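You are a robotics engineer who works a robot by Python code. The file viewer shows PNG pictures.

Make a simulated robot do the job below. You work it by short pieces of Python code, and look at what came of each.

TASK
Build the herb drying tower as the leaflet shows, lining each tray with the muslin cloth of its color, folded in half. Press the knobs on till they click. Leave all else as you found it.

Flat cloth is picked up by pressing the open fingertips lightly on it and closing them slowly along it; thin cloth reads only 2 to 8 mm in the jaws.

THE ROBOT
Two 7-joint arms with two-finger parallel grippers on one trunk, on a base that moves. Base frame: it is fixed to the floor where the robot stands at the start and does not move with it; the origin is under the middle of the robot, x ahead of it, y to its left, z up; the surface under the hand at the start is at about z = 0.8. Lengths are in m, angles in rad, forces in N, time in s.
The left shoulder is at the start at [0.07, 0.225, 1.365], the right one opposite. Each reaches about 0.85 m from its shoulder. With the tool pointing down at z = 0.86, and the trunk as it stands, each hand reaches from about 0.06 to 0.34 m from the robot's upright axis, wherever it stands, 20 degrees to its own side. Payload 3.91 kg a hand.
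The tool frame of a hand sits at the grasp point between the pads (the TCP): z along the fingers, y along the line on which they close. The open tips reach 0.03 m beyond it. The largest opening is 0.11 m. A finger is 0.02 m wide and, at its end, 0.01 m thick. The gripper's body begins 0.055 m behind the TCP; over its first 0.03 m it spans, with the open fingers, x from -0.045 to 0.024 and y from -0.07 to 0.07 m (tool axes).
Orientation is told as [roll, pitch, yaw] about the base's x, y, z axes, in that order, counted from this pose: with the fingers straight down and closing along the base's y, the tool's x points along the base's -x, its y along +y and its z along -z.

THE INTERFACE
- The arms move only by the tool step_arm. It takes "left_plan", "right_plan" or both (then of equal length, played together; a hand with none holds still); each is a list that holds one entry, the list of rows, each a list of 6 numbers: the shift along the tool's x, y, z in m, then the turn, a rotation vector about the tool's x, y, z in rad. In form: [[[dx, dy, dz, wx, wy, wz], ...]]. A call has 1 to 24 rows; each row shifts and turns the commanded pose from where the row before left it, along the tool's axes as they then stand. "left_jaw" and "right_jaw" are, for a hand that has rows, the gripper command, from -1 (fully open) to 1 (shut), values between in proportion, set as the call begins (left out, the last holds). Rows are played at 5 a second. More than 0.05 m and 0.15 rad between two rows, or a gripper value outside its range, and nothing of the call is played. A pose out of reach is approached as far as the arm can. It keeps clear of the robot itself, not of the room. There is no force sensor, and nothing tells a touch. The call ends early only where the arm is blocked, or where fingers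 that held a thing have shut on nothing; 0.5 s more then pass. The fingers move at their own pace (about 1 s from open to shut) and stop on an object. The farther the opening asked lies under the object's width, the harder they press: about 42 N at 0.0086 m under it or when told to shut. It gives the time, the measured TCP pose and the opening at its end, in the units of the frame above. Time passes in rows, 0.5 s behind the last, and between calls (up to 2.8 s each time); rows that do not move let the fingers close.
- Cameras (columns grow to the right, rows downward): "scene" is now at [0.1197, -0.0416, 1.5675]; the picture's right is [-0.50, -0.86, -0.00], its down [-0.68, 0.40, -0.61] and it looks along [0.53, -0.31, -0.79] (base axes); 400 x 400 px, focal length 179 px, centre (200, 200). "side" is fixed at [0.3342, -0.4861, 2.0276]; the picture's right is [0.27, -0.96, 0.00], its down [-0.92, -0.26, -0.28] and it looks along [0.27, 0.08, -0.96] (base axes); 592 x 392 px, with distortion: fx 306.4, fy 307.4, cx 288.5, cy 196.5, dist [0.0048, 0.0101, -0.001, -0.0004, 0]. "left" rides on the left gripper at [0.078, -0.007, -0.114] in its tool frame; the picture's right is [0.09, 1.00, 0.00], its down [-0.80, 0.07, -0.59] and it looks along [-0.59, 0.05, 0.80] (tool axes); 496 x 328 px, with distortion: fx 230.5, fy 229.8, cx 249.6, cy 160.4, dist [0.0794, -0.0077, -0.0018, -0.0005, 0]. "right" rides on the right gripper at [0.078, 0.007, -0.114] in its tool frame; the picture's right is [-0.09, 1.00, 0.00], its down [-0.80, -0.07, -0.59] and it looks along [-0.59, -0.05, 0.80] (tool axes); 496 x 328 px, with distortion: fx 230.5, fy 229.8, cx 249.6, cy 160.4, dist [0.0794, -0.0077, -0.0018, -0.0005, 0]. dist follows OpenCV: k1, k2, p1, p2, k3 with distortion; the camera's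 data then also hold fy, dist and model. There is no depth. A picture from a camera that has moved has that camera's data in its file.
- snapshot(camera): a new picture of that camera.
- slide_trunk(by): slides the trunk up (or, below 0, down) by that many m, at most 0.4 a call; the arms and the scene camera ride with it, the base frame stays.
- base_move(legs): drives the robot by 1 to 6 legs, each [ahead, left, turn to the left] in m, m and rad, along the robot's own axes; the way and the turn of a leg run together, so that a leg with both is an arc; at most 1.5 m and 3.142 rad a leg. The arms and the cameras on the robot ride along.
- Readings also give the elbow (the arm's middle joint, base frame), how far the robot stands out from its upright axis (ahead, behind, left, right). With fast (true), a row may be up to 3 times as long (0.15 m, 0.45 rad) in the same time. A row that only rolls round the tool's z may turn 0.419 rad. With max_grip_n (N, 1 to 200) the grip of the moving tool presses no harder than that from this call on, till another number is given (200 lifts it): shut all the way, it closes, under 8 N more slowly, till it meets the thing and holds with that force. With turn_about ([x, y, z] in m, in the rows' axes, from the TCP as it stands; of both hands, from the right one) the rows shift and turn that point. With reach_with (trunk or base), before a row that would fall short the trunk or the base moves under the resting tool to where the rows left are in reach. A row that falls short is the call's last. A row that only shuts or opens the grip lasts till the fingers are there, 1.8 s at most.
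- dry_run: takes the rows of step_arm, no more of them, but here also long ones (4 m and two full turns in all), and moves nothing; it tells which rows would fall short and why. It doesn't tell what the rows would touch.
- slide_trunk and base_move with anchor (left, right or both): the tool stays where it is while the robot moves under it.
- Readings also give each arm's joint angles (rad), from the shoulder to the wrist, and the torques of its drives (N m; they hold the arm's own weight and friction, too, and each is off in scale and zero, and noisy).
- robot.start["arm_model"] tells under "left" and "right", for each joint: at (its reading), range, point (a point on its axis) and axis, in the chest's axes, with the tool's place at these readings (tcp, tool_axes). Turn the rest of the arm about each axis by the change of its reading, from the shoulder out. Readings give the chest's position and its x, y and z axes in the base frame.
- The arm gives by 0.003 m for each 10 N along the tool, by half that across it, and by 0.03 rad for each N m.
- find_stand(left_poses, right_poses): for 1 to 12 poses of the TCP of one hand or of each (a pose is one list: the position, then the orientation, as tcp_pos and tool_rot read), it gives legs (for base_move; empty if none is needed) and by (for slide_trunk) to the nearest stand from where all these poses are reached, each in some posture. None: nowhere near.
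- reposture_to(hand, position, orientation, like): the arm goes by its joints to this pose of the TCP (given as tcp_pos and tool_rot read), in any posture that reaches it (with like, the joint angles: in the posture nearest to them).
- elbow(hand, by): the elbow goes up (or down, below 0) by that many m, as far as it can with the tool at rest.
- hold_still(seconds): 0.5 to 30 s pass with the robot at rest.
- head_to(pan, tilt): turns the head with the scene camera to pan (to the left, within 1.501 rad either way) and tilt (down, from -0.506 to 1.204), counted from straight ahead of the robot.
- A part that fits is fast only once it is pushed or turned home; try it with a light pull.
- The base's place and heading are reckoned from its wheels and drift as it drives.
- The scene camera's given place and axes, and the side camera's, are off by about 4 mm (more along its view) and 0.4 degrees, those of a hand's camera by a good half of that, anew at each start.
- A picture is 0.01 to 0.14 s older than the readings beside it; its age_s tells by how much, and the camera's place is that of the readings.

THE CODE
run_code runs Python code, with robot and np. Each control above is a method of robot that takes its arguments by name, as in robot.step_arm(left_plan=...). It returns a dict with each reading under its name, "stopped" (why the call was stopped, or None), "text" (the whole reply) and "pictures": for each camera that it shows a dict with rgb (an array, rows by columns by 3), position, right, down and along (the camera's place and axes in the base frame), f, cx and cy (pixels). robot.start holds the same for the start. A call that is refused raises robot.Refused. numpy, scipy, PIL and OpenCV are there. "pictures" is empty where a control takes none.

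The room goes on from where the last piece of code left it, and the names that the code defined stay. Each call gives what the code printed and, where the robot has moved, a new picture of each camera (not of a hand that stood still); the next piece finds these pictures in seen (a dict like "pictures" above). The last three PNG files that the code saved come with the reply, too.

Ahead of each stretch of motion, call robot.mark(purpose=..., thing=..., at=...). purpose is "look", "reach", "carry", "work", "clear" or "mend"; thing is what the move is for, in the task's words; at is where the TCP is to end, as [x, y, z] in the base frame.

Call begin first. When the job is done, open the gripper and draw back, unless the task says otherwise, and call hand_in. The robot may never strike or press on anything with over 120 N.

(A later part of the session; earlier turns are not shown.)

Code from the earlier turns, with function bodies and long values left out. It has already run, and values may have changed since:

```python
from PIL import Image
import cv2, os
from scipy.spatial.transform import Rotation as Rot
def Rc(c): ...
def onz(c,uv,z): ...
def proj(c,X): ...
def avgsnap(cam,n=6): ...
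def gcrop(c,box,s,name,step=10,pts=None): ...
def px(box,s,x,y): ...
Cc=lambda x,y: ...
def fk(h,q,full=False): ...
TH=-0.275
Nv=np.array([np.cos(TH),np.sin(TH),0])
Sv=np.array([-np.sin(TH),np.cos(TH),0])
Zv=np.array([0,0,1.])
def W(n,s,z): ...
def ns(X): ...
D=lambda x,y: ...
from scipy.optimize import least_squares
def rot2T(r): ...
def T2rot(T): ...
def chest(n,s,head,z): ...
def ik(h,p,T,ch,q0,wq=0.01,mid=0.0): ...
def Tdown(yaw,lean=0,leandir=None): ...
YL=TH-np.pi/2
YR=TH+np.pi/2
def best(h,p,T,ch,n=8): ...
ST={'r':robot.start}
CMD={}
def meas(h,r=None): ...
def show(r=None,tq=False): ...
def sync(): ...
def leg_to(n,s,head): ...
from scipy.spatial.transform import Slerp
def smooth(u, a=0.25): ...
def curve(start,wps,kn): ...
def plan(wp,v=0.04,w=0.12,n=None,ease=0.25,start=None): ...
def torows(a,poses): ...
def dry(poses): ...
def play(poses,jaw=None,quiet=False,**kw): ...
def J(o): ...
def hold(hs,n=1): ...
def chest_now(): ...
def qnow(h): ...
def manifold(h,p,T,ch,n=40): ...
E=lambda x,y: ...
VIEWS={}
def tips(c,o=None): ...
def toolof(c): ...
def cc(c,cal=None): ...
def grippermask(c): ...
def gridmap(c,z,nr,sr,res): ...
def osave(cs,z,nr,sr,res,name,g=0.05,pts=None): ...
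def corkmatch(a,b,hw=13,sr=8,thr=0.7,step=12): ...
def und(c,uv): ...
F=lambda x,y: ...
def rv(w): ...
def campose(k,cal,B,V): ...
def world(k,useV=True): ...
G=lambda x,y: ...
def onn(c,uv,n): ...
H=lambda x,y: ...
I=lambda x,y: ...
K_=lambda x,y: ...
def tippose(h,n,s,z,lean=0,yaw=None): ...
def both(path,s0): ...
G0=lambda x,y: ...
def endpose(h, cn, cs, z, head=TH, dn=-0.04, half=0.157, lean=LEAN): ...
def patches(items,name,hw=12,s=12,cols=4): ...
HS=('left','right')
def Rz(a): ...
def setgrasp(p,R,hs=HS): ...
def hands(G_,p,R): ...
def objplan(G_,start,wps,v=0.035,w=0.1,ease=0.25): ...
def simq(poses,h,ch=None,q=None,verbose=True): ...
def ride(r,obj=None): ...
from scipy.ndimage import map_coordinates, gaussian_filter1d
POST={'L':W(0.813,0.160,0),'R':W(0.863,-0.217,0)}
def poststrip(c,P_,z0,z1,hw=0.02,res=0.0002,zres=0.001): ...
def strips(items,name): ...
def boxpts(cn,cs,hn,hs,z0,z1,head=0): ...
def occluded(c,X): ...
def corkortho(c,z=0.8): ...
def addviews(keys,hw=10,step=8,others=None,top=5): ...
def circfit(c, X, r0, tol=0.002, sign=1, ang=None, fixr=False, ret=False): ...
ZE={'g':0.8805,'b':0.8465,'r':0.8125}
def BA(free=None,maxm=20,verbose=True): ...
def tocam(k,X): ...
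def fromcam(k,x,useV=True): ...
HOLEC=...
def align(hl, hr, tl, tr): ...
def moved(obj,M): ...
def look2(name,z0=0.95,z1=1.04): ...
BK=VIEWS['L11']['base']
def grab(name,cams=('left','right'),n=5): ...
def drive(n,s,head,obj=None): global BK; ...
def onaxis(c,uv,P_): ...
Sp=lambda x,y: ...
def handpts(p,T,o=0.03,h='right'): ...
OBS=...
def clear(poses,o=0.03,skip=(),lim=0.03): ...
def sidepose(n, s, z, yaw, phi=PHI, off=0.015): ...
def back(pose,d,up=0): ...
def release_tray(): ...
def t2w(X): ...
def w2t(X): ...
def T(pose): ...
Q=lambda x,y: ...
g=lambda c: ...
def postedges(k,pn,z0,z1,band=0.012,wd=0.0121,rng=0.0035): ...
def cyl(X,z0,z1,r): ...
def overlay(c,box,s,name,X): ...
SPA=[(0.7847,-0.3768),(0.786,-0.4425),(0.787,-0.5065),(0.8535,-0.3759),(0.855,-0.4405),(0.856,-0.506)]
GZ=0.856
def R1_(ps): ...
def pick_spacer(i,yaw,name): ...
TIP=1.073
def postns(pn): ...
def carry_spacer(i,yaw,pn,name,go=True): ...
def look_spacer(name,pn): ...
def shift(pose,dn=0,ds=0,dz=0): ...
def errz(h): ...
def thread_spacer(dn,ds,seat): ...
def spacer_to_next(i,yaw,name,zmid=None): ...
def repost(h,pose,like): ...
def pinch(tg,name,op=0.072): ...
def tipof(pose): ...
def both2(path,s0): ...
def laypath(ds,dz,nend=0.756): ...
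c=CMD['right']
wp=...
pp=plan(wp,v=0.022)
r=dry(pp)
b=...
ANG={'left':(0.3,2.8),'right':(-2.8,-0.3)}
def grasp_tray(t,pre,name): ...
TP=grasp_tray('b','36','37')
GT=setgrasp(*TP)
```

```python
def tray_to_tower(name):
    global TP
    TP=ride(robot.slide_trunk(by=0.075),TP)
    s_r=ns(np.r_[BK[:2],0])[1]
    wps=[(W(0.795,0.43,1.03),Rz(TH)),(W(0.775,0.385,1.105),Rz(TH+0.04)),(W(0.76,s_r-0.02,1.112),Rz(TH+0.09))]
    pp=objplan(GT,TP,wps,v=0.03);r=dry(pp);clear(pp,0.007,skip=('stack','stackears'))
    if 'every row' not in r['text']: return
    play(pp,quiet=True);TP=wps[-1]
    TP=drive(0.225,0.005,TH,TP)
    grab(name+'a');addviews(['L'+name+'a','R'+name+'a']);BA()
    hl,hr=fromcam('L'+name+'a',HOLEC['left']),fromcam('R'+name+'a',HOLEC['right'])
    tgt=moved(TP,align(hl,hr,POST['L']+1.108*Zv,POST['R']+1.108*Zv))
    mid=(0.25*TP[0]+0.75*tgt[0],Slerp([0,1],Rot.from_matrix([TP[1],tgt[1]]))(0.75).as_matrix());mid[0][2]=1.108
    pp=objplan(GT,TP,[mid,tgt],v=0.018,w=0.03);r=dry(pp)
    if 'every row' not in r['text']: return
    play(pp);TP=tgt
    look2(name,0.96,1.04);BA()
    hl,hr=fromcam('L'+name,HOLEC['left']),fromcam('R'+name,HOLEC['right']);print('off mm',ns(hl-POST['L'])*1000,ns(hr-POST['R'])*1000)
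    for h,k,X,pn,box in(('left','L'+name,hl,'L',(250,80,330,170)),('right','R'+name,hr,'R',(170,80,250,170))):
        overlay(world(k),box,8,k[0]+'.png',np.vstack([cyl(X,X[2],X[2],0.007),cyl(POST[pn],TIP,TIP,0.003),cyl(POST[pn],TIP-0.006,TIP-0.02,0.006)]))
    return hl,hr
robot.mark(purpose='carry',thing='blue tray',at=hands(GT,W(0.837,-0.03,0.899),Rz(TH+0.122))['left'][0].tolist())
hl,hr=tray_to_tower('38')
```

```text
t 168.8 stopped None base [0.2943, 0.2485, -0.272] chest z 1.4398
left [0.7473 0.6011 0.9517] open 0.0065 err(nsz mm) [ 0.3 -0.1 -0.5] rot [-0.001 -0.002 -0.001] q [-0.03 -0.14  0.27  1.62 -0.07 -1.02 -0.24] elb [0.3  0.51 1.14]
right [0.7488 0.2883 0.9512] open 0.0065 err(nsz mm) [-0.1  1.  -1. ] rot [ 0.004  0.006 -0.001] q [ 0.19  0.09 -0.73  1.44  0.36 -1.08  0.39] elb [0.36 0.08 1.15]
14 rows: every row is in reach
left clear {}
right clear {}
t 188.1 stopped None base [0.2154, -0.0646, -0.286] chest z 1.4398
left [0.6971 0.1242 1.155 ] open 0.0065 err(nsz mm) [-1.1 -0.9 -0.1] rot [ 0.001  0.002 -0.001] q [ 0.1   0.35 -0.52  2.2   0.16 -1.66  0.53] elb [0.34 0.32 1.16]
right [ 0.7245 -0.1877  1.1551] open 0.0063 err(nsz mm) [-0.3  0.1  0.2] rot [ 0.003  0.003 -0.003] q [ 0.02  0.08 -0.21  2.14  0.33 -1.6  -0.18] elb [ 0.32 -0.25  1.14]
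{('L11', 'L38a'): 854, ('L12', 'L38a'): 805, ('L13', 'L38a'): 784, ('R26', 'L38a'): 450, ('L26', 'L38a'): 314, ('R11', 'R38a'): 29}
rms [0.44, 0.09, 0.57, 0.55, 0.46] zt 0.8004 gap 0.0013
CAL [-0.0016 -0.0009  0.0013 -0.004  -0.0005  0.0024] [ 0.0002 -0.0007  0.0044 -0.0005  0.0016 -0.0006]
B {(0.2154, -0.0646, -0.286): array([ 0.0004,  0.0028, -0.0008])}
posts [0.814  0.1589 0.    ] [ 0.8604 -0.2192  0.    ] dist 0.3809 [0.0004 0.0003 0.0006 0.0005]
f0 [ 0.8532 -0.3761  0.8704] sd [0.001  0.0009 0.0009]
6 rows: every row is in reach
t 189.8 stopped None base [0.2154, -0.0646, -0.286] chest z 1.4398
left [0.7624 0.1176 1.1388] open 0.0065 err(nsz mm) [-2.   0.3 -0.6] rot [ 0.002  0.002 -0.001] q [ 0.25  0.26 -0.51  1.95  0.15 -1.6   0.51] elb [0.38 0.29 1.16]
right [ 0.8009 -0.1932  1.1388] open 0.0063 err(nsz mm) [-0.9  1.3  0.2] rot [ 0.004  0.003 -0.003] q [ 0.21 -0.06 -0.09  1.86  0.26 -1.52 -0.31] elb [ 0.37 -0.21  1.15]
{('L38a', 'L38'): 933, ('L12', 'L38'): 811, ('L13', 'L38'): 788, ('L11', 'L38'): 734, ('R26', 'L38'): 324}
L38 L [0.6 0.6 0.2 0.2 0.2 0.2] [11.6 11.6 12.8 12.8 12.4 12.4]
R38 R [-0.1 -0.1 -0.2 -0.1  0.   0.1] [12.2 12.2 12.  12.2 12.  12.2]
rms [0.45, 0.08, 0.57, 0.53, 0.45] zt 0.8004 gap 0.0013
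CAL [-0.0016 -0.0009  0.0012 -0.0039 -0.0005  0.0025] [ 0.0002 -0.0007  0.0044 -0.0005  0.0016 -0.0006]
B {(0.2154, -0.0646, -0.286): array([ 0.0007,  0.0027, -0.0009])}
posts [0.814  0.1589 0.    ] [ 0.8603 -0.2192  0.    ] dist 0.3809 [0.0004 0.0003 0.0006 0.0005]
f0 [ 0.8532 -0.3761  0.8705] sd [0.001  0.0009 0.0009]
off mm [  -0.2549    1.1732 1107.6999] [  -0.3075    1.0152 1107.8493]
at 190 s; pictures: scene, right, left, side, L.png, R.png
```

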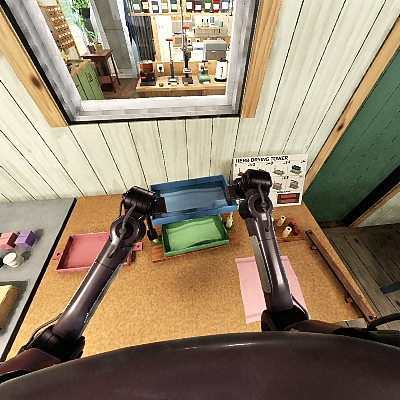

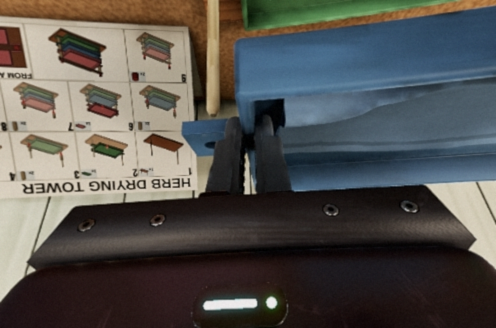

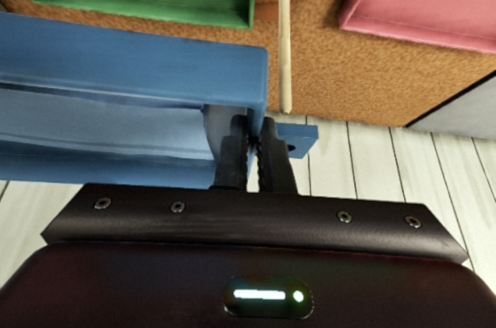

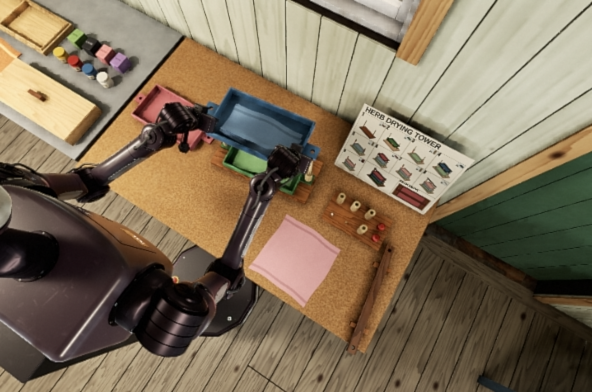

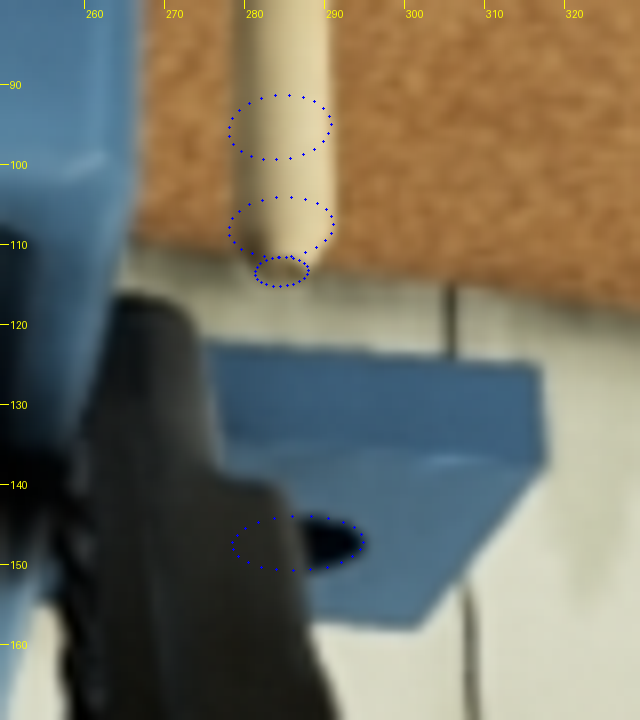

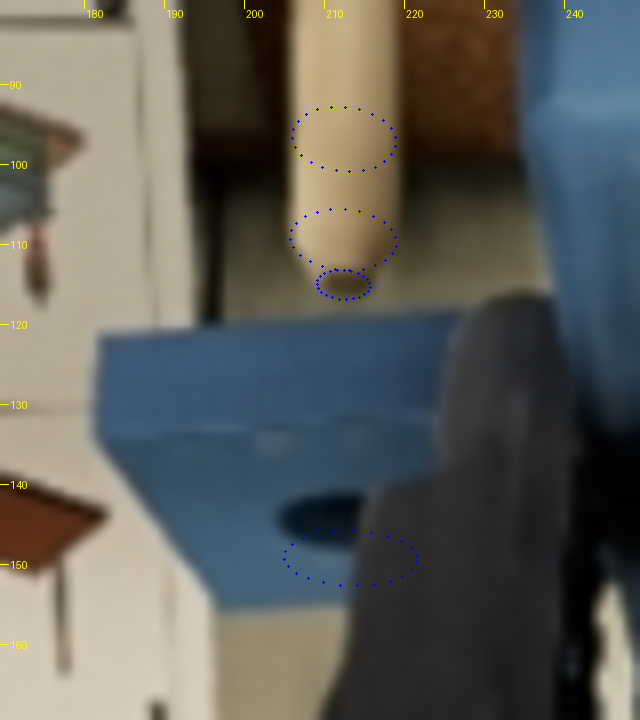

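```python
ims=[]
for k in('R37','R38a','R38'):
    gcrop(VIEWS[k],(170,30,310,200),3.2,'t.png',step=20);ims.append(np.array(Image.open('t.png')))
Image.fromarray(np.hstack(ims)).save('a.png')
ims=[]
for k in('L37','L38a','L38'):
    gcrop(VIEWS[k],(190,30,330,200),3.2,'t.png',step=20);ims.append(np.array(Image.open('t.png')))
Image.fromarray(np.hstack(ims)).save('b.png')
os.remove('t.png')
```

```text
at 190 s; pictures: a.png, b.png
```

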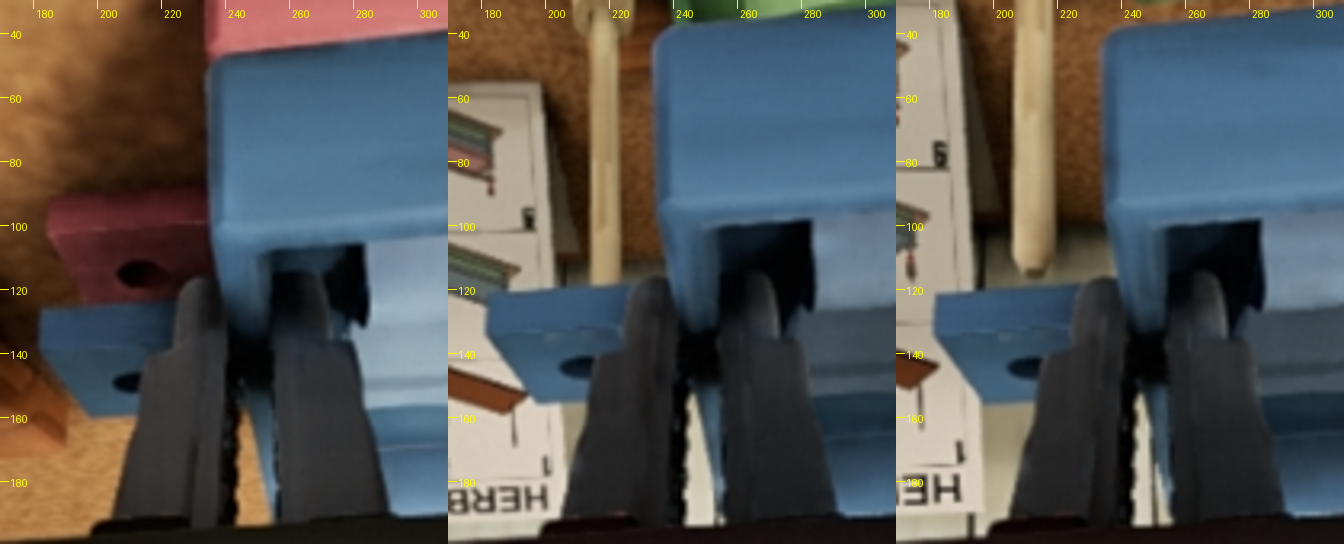

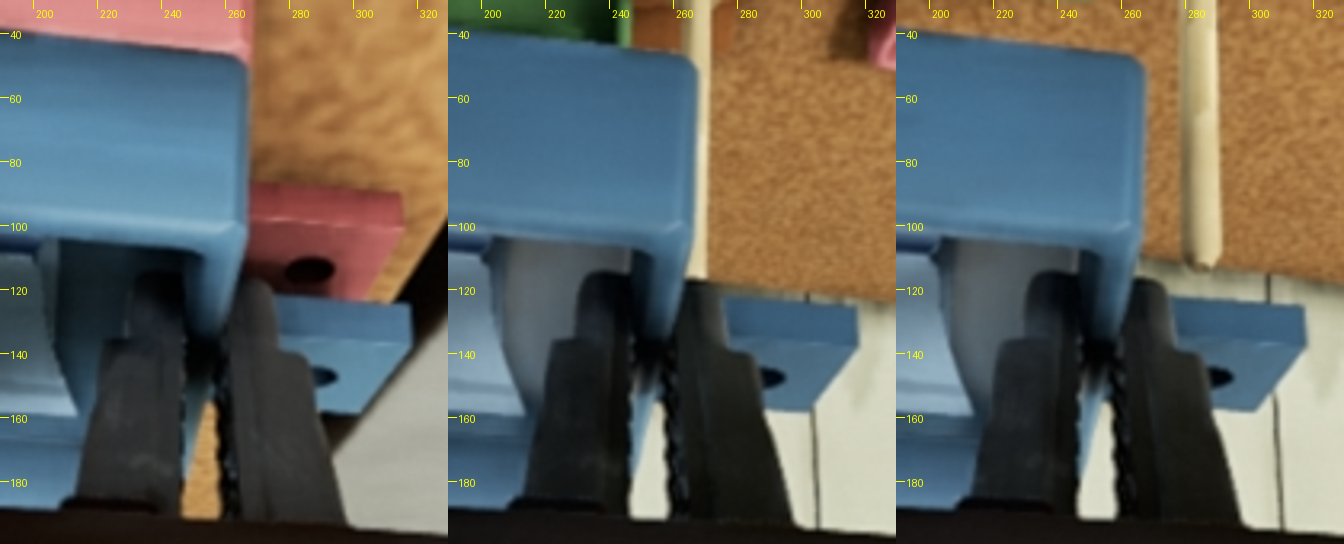

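```python
def vedge(c,u,v0,hw=3.0,du=3):
    vs=np.arange(v0-hw-2,v0+hw+2,0.1);U,V=np.meshgrid(np.arange(u-du,u+du+1.0),vs)
    pr=cv2.remap(c['rgb'].astype(np.float32),U.astype(np.float32),V.astype(np.float32),cv2.INTER_CUBIC).mean(1)
    g=np.linalg.norm(gaussian_filter1d(pr,7,axis=0,order=1,mode='nearest'),axis=1)[20:-20];return vs[20:-20][g.argmax()]
def slipfit(k0,k1,feats,ctr):
    w=world(k0);P0=[];V1=[]
    for u,v0,v1,dn in feats:
        a=vedge(VIEWS[k0],u,v0);b=vedge(VIEWS[k1],u,v1);P0.append(onn(w,(u,a),ctr[0]+dn));V1.append((u,b));print(u,round(a,2),round(b,2),ns(P0[-1]))
    P0=np.array(P0);V1=np.array(V1);o=W(*ctr)
    def mv(x,X): return (X-o)@rv(Sv*x[2]).T+o+x[0]*Nv+x[1]*Zv
    def f(x):
        p=proj(w,mv(x,P0));q=proj(w,mv(x,P0+0.003*Sv));t=(V1[:,0]-p[:,0])/(q[:,0]-p[:,0])
        return np.r_[(p[:,1]+t*(q[:,1]-p[:,1])-V1[:,1])/0.25,x[2]/0.01]
    s=least_squares(f,np.zeros(3),x_scale=0.001);print('dn,dz,pitch',s.x,'res',s.fun.round(1),'sd',np.sqrt(np.diag(np.linalg.inv(s.jac.T@s.jac))))
    return lambda X:mv(s.x,X)
feats=[(255,45.5,37,-0.089),(290,41,32.5,-0.089),(272,106,98.5,-0.083),(192,125,120.5,-0.022),(205,124,119.5,-0.022),(202,159.5,155,0.022),(300,190,187,0.089)]
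mv=slipfit('R37','R38',feats[:-1],(0.805,0.2535,0.8465))
w=world('R37');X0=w['position']+Rc(w)@HOLEC['right'];X1=mv(X0);print(ns(X1-X0)*1000)
HOLEC['right']=tocam('R37',X1);hr=fromcam('R38',HOLEC['right']);print('off',ns(hr-POST['R'])*1000,ns(circfit(world('R38'),hr,0.007,ang=ANG['right'],fixr=True)[0]-POST['R'])*1000)
```

```text
255 44.6 36.5 [0.716  0.2942 0.8317]
290 40.9 32.7 [0.716  0.3119 0.8316]
272 106.1 98.9 [0.722  0.3004 0.8653]
192 125.6 120.7 [0.783 0.241 0.835]
205 124.4 119.5 [0.783  0.2513 0.8348]
202 160.0 155.8 [0.827  0.2377 0.8464]
dn,dz,pitch [-0.0024 -0.003   0.0069] res [ 0.   0.1 -0.1 -0.1 -0.1  0.3  0.7] sd [0.0003 0.0003 0.0023]
[-2.442  -0.     -3.0469]
off [  -2.7372    0.7638 1104.803 ] [  -3.0071    0.7508 1104.803 ]
at 190 s; pictures: none, as the robot has not moved
```

```python
def thread_tray(hl,hr,name):
    global TP
    tgt=moved(TP,align(hl,hr,POST['L']+1.094*Zv,POST['R']+1.094*Zv));e0=[errz(h) for h in HS]
    o=[(tgt[0]+0.008*Zv,tgt[1])]+[(tgt[0]-d*Zv,tgt[1]) for d in(-0.002,0.004,0.010,0.016,0.022,0.029,0.037,0.044)]
    play({h:[hands(GT,*x)[h] for x in o] for h in HS},quiet=True);TP=o[-1];show(tq=True)
    a,b=grab(name);gcrop(a,(240,80,340,190),5,'a.png');gcrop(b,(160,80,260,190),5,'b.png')
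    return max(abs(errz(h)-e) for h,e in zip(HS,e0))<0.002
ok=thread_tray(hl,hr,'39');print(ok)
```

```text
t 192.0 stopped None base [0.2154, -0.0646, -0.286] chest z 1.4398
left [0.7632 0.1163 1.0809] open 0.0065 err(nsz mm) [-1.7  0.2 -1. ] rot [0.003 0.002 0.   ] q [ 0.19  0.27 -0.55  1.85  0.18 -1.44  0.55] elb [0.37 0.29 1.16]
   tq [11.38, -2.36, 3.55, 8.42, 0.32, 0.94, 0.15]
right [ 0.8038 -0.1942  1.0834] open 0.0063 err(nsz mm) [-0.6  1.2 -0.1] rot [ 0.004  0.003 -0.006] q [ 0.15 -0.1  -0.04  1.76  0.23 -1.36 -0.34] elb [ 0.36 -0.2   1.15]
   tq [11.78, -1.51, -1.34, 8.23, -0.18, 0.52, 0.07]
True
at 192 s; pictures: scene, right, left, side, a.png, b.png
```

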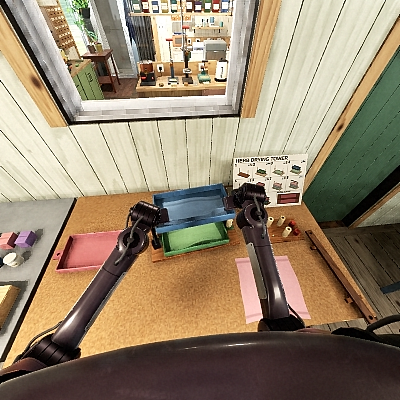

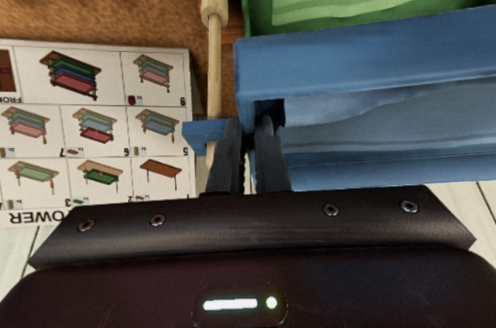

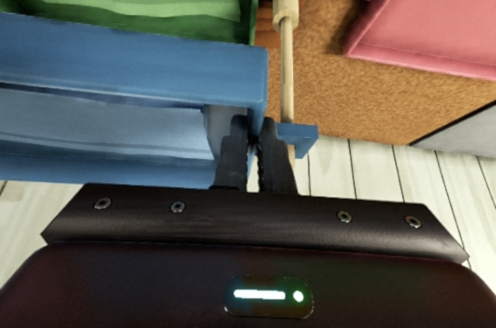

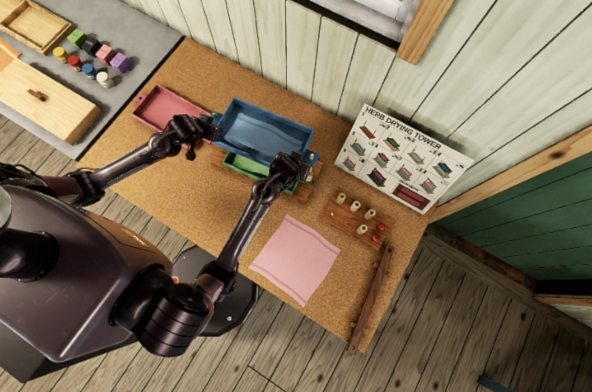

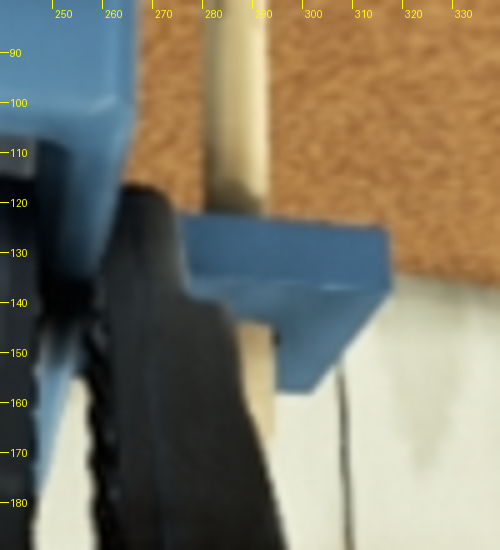

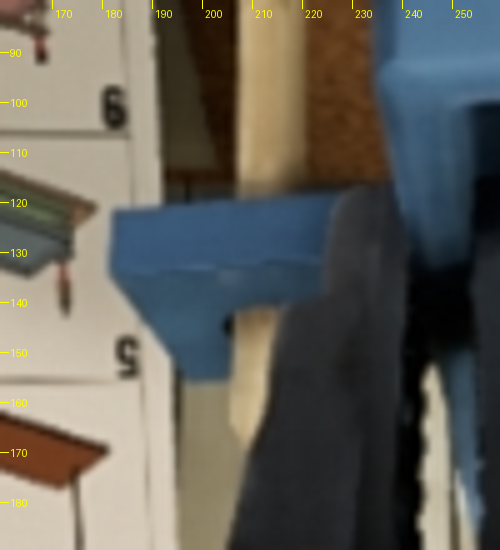

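```python
def lower_tray(ztop,name,trunk=-0.075):
    global TP
    if trunk: TP=ride(robot.slide_trunk(by=trunk),TP)
    z=1.05+trunk
    a=(TP[0]-(z-ztop-0.012)*Zv,TP[1]);b=(TP[0]-(z-ztop)*Zv,TP[1])
    p1=objplan(GT,TP,[a],v=0.022,ease=0.2);p2=objplan(GT,a,[b],v=0.006,ease=0.01)
    pp={h:p1[h]+p2[h] for h in HS};r=dry(pp)
    if 'every row' not in r['text']: return
    play(pp,quiet=True);TP=b;show(tq=True)
    a,b=grab(name);gcrop(a,(200,40,380,200),4,'a.png');gcrop(b,(120,40,300,200),4,'b.png')
    print(ns(fromcam('L'+name,HOLEC['left'])),ns(fromcam('R'+name,HOLEC['right'])))
lower_tray(0.9098,'40')
```

```text
t 193.4 stopped None base [0.2154, -0.0646, -0.286] chest z 1.365
left [0.7633 0.1156 1.0068] open 0.0065 err(nsz mm) [-1.5 -0.4 -0.3] rot [ 0.004  0.001 -0.   ] q [ 0.19  0.27 -0.56  1.85  0.24 -1.44  0.49] elb [0.37 0.29 1.08]
right [ 0.8037 -0.1949  1.0091] open 0.0063 err(nsz mm) [-0.6  0.6  0.4] rot [ 0.006  0.003 -0.006] q [ 0.15 -0.11 -0.04  1.76  0.25 -1.36 -0.36] elb [ 0.36 -0.19  1.07]
7 rows: every row is in reach
t 195.3 stopped None base [0.2153, -0.0646, -0.286] chest z 1.3653
left [0.763  0.1163 0.9413] open 0.0065 err(nsz mm) [-1.8  0.3 -0.6] rot [-0.002 -0.008 -0.002] q [ 0.15  0.28 -0.59  1.71  0.22 -1.25  0.55] elb [0.36 0.29 1.08]
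   tq [11.48, -2.32, 3.41, 8.79, 0.3, 0.41, 0.12]
right [ 0.8032 -0.1943  0.948 ] open 0.0063 err(nsz mm) [-1.1  1.2  4.5] rot [ 0.001 -0.001 -0.006] q [ 0.11 -0.16  0.02  1.63  0.19 -1.18 -0.38] elb [ 0.35 -0.18  1.07]
   tq [7.61, -2.08, -1.54, 5.05, -0.06, -0.33, 0.07]
[0.8144 0.1591 0.9104] [ 0.8602 -0.2199  0.9144]
at 195 s; pictures: scene, right, left, side, a.png, b.png
```

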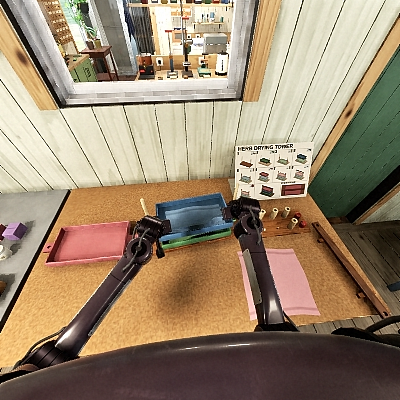

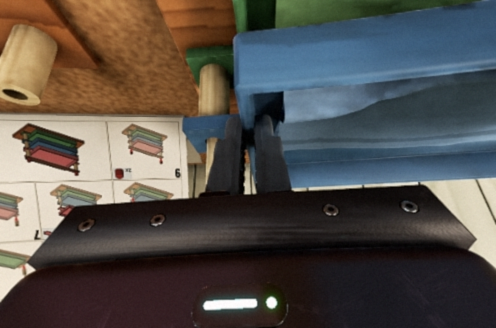

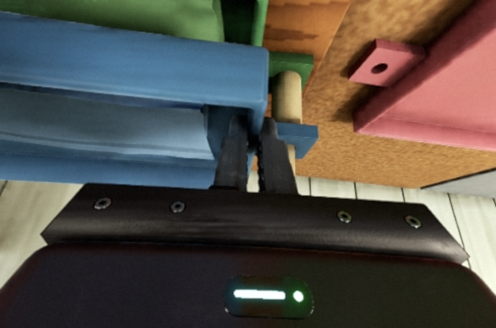

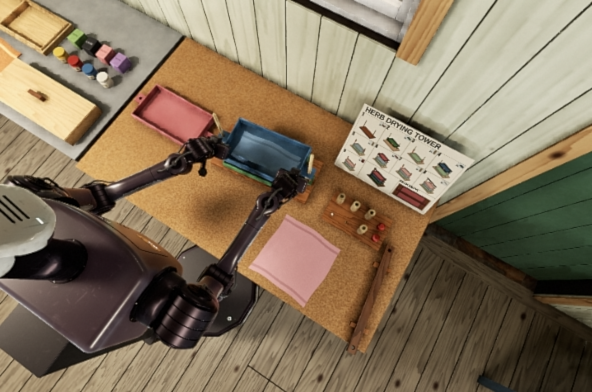

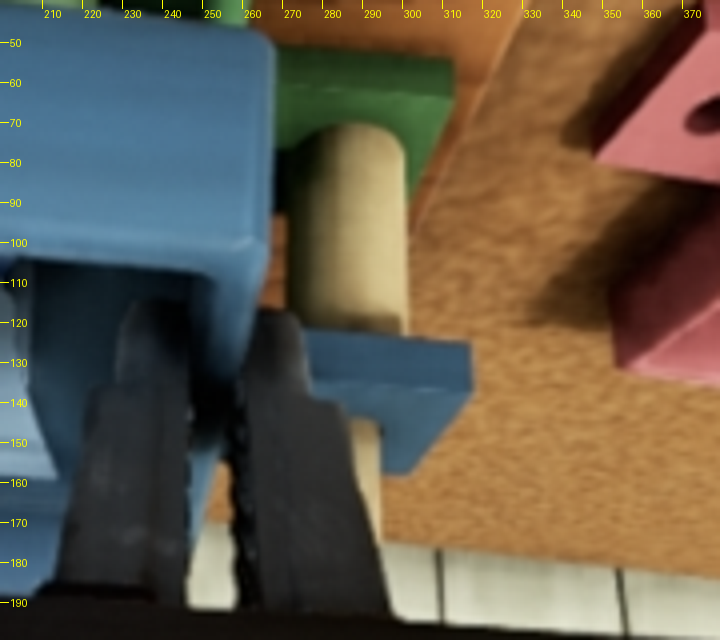

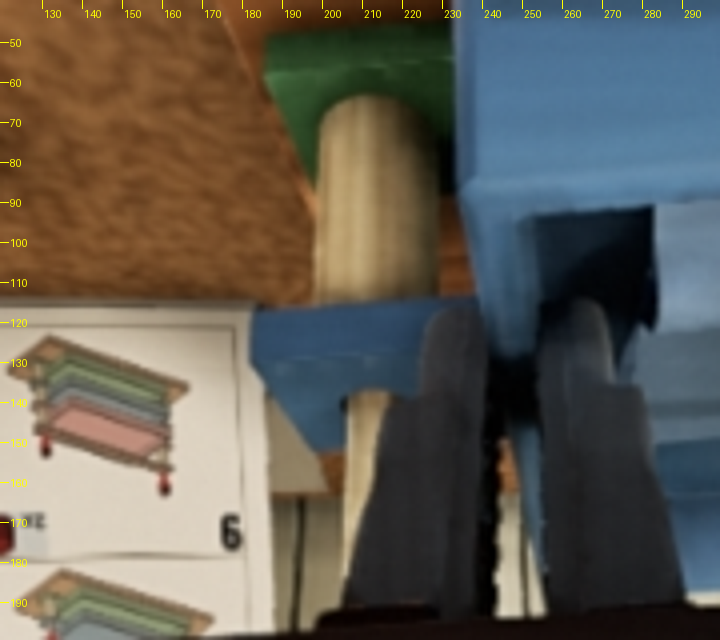

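```python
CMD['right']=CMD['right']
def release_tray(up={'left':0,'right':0}):
    dn={h:(CMD[h][0]+up[h]*Zv,CMD[h][1]) for h in HS}
    pp={h:[dn[h]]*3+[back(dn[h],0.004,0.004),back(dn[h],0.012,0.012),back(dn[h],0.02,0.02)] for h in HS}
    play(pp,jaw=J(0.019),quiet=True)
robot.mark(purpose='clear',thing='blue tray',at=back(CMD['left'],0.02,0.02)[0].tolist())
release_tray({'left':0,'right':0.004});sync()
OBS['tower']=(0.837,-0.03,0.09,0.16,0.8,0.933,0.122);OBS['stack']=(0.804,0.444,0.09,0.16,0.8,0.834,0);OBS['stackears']=(0.804,0.444,0.022,0.21,0.8,0.813,0)
OBS['knobs']=(0.814,-0.566,0.04,0.014,0.8,0.84,0)
def tray_to_spacer(i,yaw,name,zmid):
    g=T(sidepose(*SPA[i],GZ,yaw));pre=back(g,0.06,0.008)
    wp={'left':[(W(0.70,0.19,zmid+0.02),Tdown(TH+0.1,0.55)),(W(0.65,0.34,zmid),Tdown(TH,0.55))],'right':[(W(0.735,-0.31,zmid-0.02),Tdown(TH,0.7)),pre]}
    pp=plan(wp,v=0.035);r=dry(pp);clear(pp,0.046)
    if 'every row' not in r['text']: return
    robot.mark(purpose='reach',thing='spacer',at=g[0].tolist())
    play(pp,jaw={'left':J(0.072),'right':J(0.046)})
    c,=grab(name,('right',));w=world('R'+name)
    overlay(w,(150,20,350,150),6,'a.png',cyl(W(*SPA[i],0),0.8103,0.8703,0.014))
tray_to_spacer(2,-0.25,'41',0.99)
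```

```text
13 rows: every row is in reach
left clear {'tower': (0.016, 0, 2)}
right clear {'tower': (0.018, 2, 19), 'spacers': (0.017, 12, 19)}
t 201.8 stopped None base [0.2154, -0.0646, -0.286] chest z 1.3645
left [0.6509 0.3402 0.9895] open 0.072 err(nsz mm) [ 0.9  0.2 -0.5] rot [-0.006 -0.     0.002] q [-0.36  0.61  0.33  2.09 -1.09 -0.85  1.27] elb [0.23 0.4  1.13]
right [ 0.7326 -0.4947  0.9118] open 0.0464 err(nsz mm) [ 1.1 -0.1  0. ] rot [-0.002  0.006  0.002] q [-0.05  0.1   0.65  1.53 -0.48 -0.62  0.11] elb [ 0.29 -0.27  1.07]
at 202 s; pictures: scene, right, left, side, a.png
```

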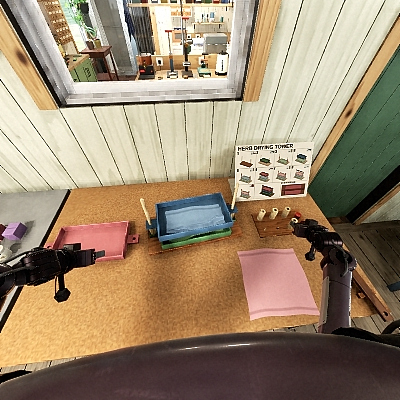

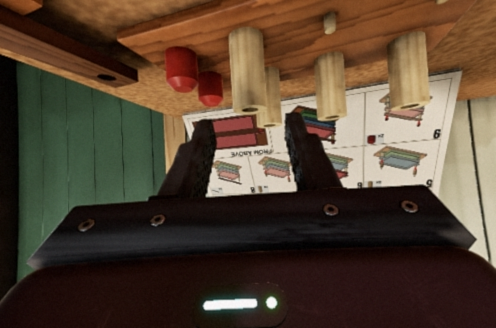

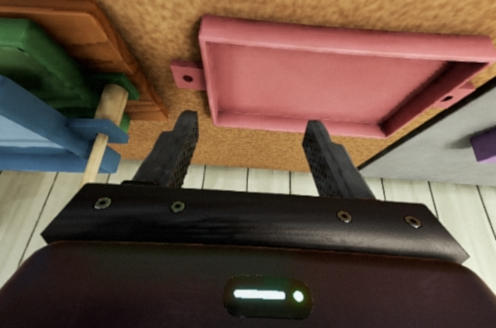

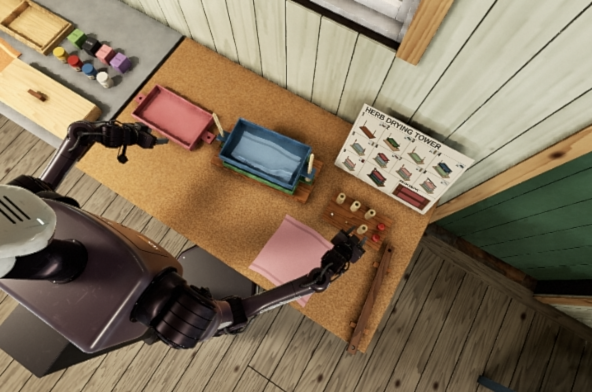

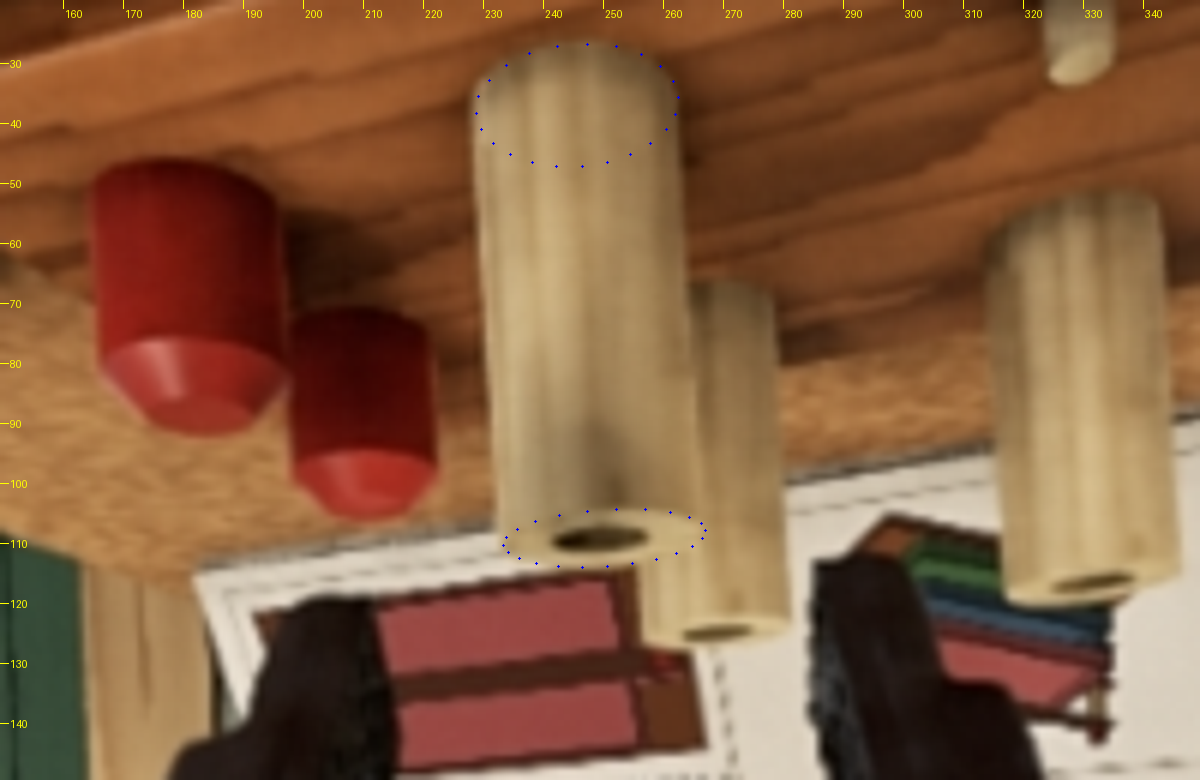

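```python
w=world('R41');U=lambda x,y:px((150,20),6,x,y)
print(ns(onz(w,[U(600,538),U(717,633),U(1095,582),(408,106.5)],0.8703)))
sync()
w=pick_spacer(2,-0.25,'42');os.replace('a.png','b.png')
SEAT=0.9103
if abs(ST['r']['right_opening']-0.027)<0.002: carry_spacer(2,-0.25,'R','43')
```

```text
[[ 0.7856 -0.5068  0.8703]
 [ 0.8572 -0.5062  0.8703]
 [ 0.8559 -0.4401  0.8703]
 [ 0.8578 -0.375   0.8703]]
right clear {'knobs': (0.009, 5, 3)}
t 205.4 stopped None base [0.2154, -0.0646, -0.286] chest z 1.3646
left [0.6508 0.3401 0.9895] open 0.072 err(nsz mm) [-0.1 -0.1  0. ] rot [0. 0. 0.] q [-0.37  0.61  0.33  2.09 -1.09 -0.85  1.27] elb [0.23 0.4  1.13]
right [ 0.7763 -0.5052  0.8659] open 0.0265 err(nsz mm) [0.1 0.8 0.3] rot [ 0.    -0.006  0.004] q [ 0.1   0.17  0.58  1.21 -0.38 -0.48  0.02] elb [ 0.34 -0.29  1.07]
15 rows: every row is in reach
right clear {'knobs': (0.019, 0, 3)}
STOPPED time_s: 207.0
left_tcp_pos: [0.7188, 0.1502, 0.9896]
left_tool_rot: [-0.007, -0.552, -0.269]
left_opening: 0.072
left_joint angles: [-0.367, 0.606, 0.332, 2.094, -1.091, -0.848, 1.264]
left_joint torques: [4.46, 6.78, 5.56, 6.27, 0.98, 0.16, 0.09]
left_elbow: [0.327, 0.322, 1.132]
right_tcp_pos: [0.6113, -0.6941, 0.9531]
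right_tool_rot: [0.002, -0.878, -0.515]
right_opening: 0.0145
right_joint angles: [0.079, 0.143, 0.635, 1.497, -0.494, -0.726, 0.126]
right_joint torques: [8.24, 7.26, 0.95, 9.02, 0.06, 0.6, 0.0]
right_elbow: [0.242, -0.362, 1.072]
right joints allow a turn about the tool's z of: [1.222, -4.538]
trunk travel left (down, up): [-0.86, 0.08]
robot x, y, heading: [0.2154, -0.0646, -0.286]
stands out: [0.59, 0.26, 0.47, 0.54]
chest position: [0.2182, -0.0641, 1.365]
chest axes: [[0.9605, -0.2784, -0.0026], [0.2784, 0.9605, 0.0001], [0.0024, -0.0008, 1.0]]
head pan, tilt: [-0.101, 0.85]
stopped in row 5 (right hand): the held thing left the tool; the commanded pose is now the measured one
t 207.0 stopped stopped in row 5 (right hand): the held thing left the tool; the commanded pose is now the measured one base [0.2154, -0.0646, -0.286] chest z 1.365
left [0.651  0.3397 0.9896] open 0.072 err(nsz mm) [ 0.1 -0.5  0.1] rot [0. 0. 0.] q [-0.37  0.61  0.33  2.09 -1.09 -0.85  1.26] elb [0.23 0.4  1.13]
right [ 0.7768 -0.502   0.9531] open 0.0145 err(nsz mm) [ -72.2 -280.6 -193.2] rot [ 0.002  0.001 -0.239] q [ 0.08  0.14  0.64  1.5  -0.49 -0.73  0.13] elb [ 0.33 -0.28  1.07]
axis off mm [ -72.7968 -283.2293] bottom 0.8978196489613313
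at 207 s; pictures: scene, right, side, b.png, a.png
```

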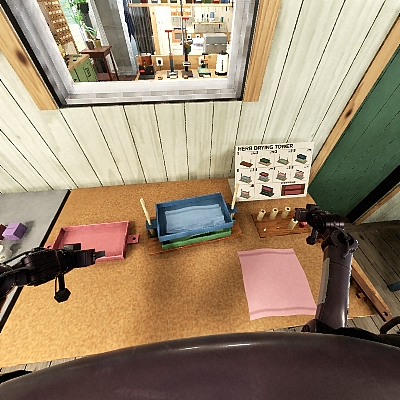

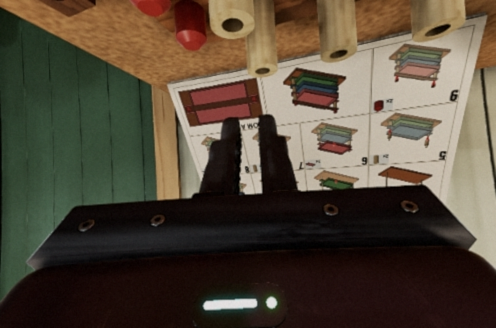

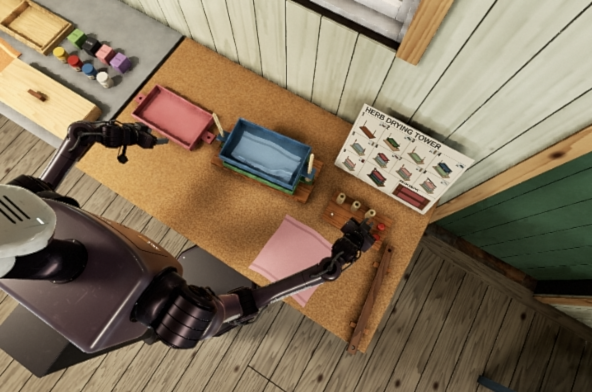

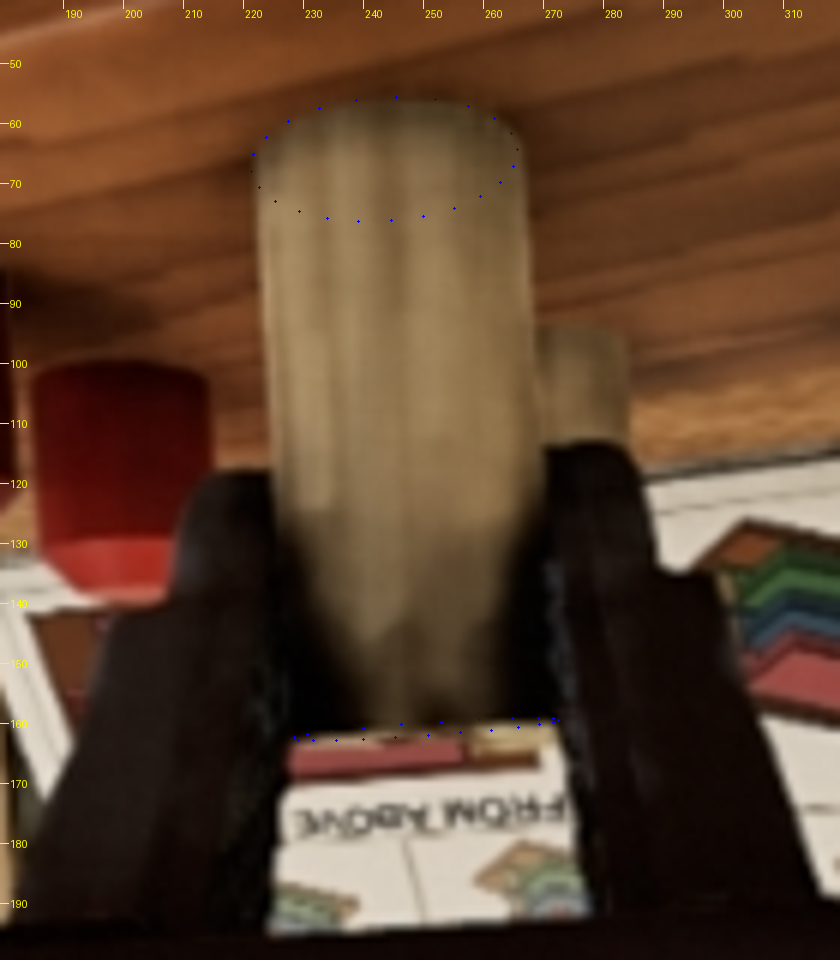

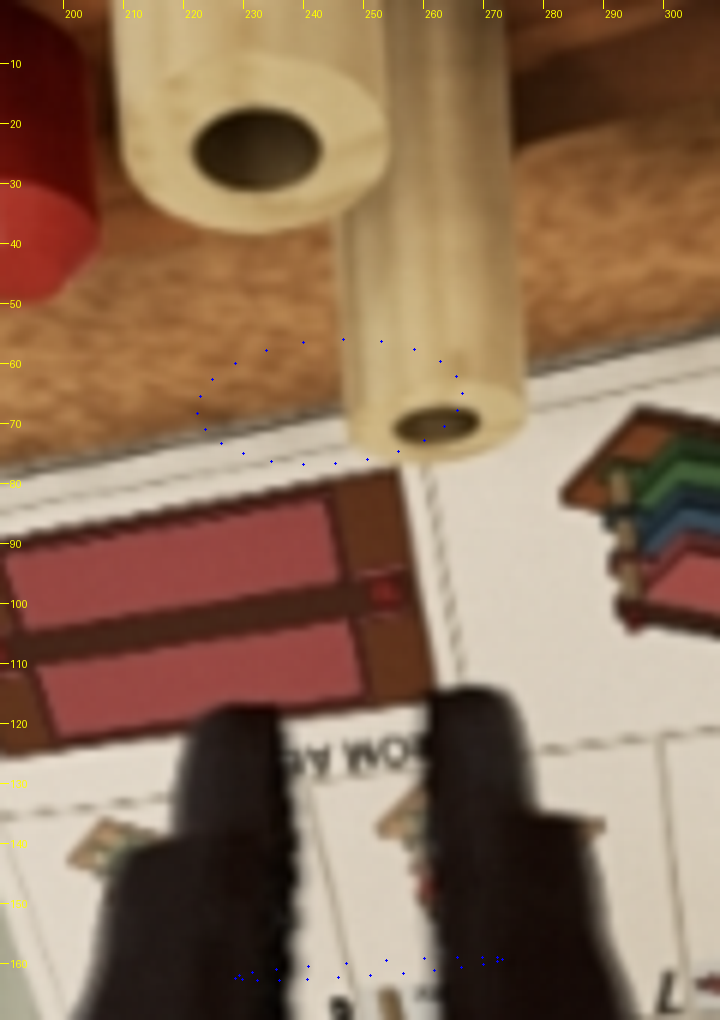

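```python
sync()
w=world('R43');print(ns(circfit(w,W(0.786,-0.5065,0.8703),0.007,tol=0.003)[0]),ns(circfit(w,W(0.857,-0.506,0.8703),0.007,tol=0.003)[0]),ns(onz(w,[(232.3,24.2),(262.3,70.2),(340.5,56),(438,31.5)],0.8703)))
S43=avgsnap('side');gcrop(S43,(320,185,410,255),10,'a.png')
overlay(w,(120,0,496,100),3.2,'b.png',np.vstack([cyl(W(*SPA[i],0),0.8103,0.8703,0.014) for i in(2,3,4,5)]))
gcrop(VIEWS['R41'],(300,0,470,60),7,'c.png')
```

```text
[ 0.786  -0.508   0.8703] [ 0.857  -0.5057  0.8703] [[ 0.7854 -0.5079  0.8703]
 [ 0.8563 -0.5055  0.8703]
 [ 0.8612 -0.4379  0.8703]
 [ 0.8576 -0.373   0.8703]]
at 208 s; pictures: a.png, b.png, c.png
```

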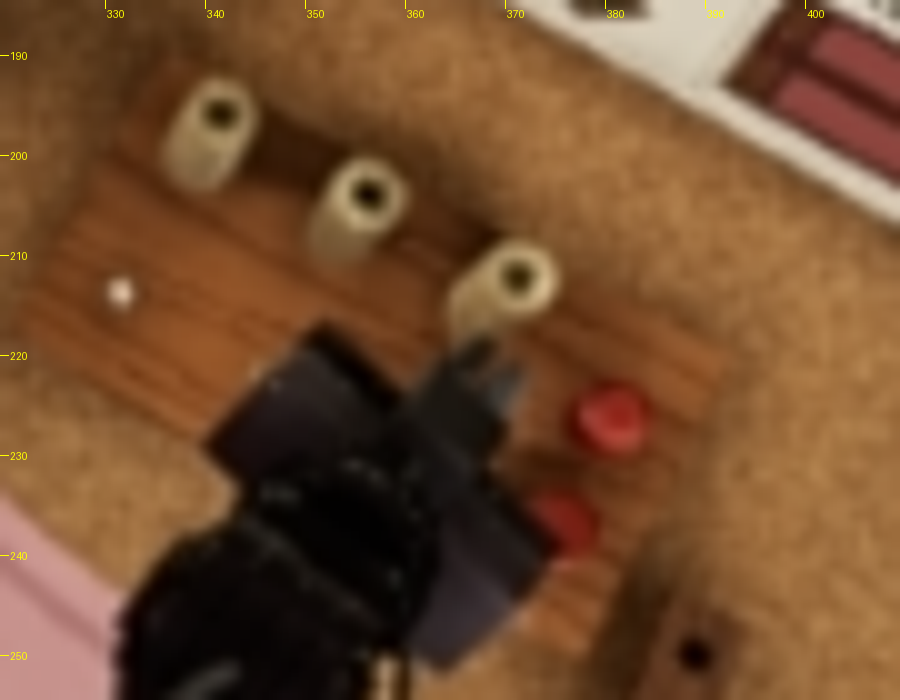

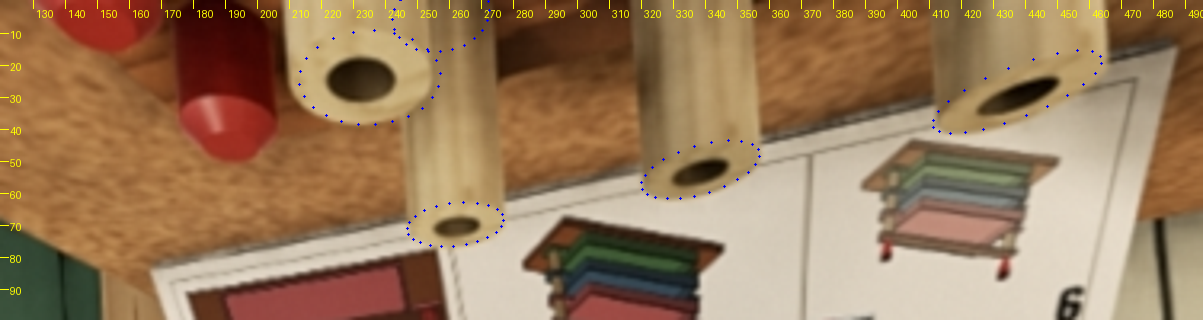

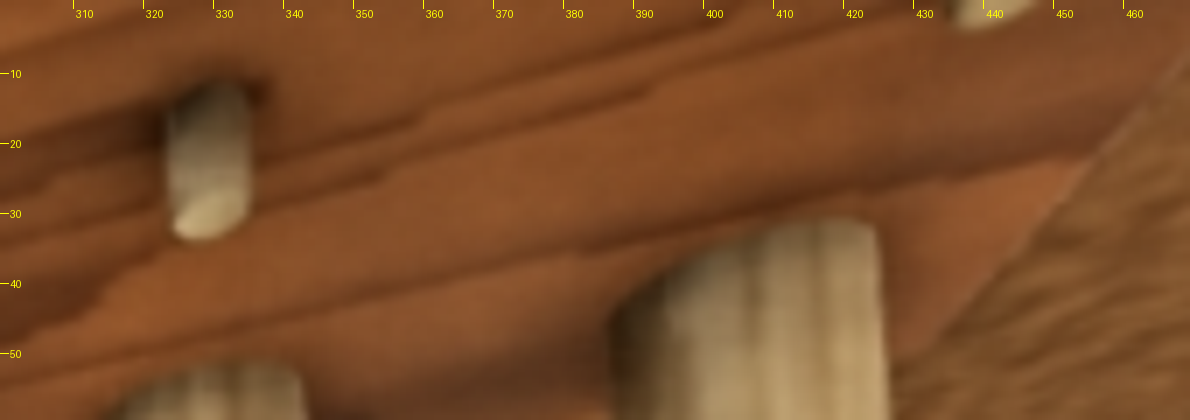

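```python
SPA[2]=(0.7858,-0.5078);SPA[3]=(0.855,-0.3757);SPA[4]=(0.8558,-0.4402);SPA[5]=(0.8567,-0.5058)
g=T(sidepose(*SPA[2],0.853,-0.25));GH=0.853-0.8103
robot.mark(purpose='mend',thing='spacer',at=g[0].tolist())
pp=plan(R1_([shift(g,dz=0.05),g]),v=0.014,ease=0.3);clear(pp,0.046,skip=('spacers',),lim=0.02)
play(pp,jaw=J(0.044),max_grip_n=200);play(hold(['right']),jaw=1)
c=CMD['right'];play(R1_([shift(c,dz=d) for d in(0.002,0.006,0.012,0.019,0.025)]),quiet=True);show(tq=True)
a,=grab('44',('right',));gcrop(a,(160,20,340,200),4,'a.png')
```

```text
right clear {'knobs': (0.008, 9, 3)}
t 209.8 stopped None base [0.2154, -0.0646, -0.286] chest z 1.365
left [0.651  0.3398 0.9896] open 0.072 err(nsz mm) [-0.   0.1  0. ] rot [0. 0. 0.] q [-0.37  0.61  0.33  2.09 -1.09 -0.85  1.26] elb [0.23 0.4  1.13]
right [ 0.7754 -0.5071  0.8627] open 0.0439 err(nsz mm) [0.3 0.2 0.1] rot [-0.    -0.     0.002] q [ 0.1   0.17  0.58  1.2  -0.38 -0.48  0.02] elb [ 0.34 -0.29  1.08]
t 210.8 stopped None base [0.2154, -0.0646, -0.286] chest z 1.365
left [0.6508 0.34   0.9896] open 0.072 err(nsz mm) [-0.2  0.3  0. ] rot [0. 0. 0.] q [-0.37  0.61  0.33  2.09 -1.09 -0.85  1.26] elb [0.23 0.4  1.13]
right [ 0.7755 -0.507   0.863 ] open 0.0252 err(nsz mm) [0.4 0.3 0.4] rot [-0.     0.002  0.003] q [ 0.1   0.18  0.58  1.2  -0.38 -0.48  0.02] elb [ 0.34 -0.29  1.08]
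t 212.1 stopped None base [0.2154, -0.0646, -0.286] chest z 1.365
left [0.6509 0.3399 0.9896] open 0.072 err(nsz mm) [-0.2  0.2  0. ] rot [0. 0. 0.] q [-0.37  0.61  0.33  2.09 -1.09 -0.85  1.26] elb [0.23 0.4  1.13]
   tq [4.85, 7.22, 5.05, 6.18, 0.95, 0.2, 0.1]
right [ 0.7743 -0.5072  0.8874] open 0.0252 err(nsz mm) [-0.8  0.1 -0.2] rot [0.001 0.004 0.003] q [ 0.08  0.17  0.6   1.3  -0.41 -0.55  0.05] elb [ 0.33 -0.29  1.07]
   tq [8.82, 8.0, 1.36, 8.68, -0.02, 0.61, -0.01]
at 212 s; pictures: scene, right, side, a.png
```

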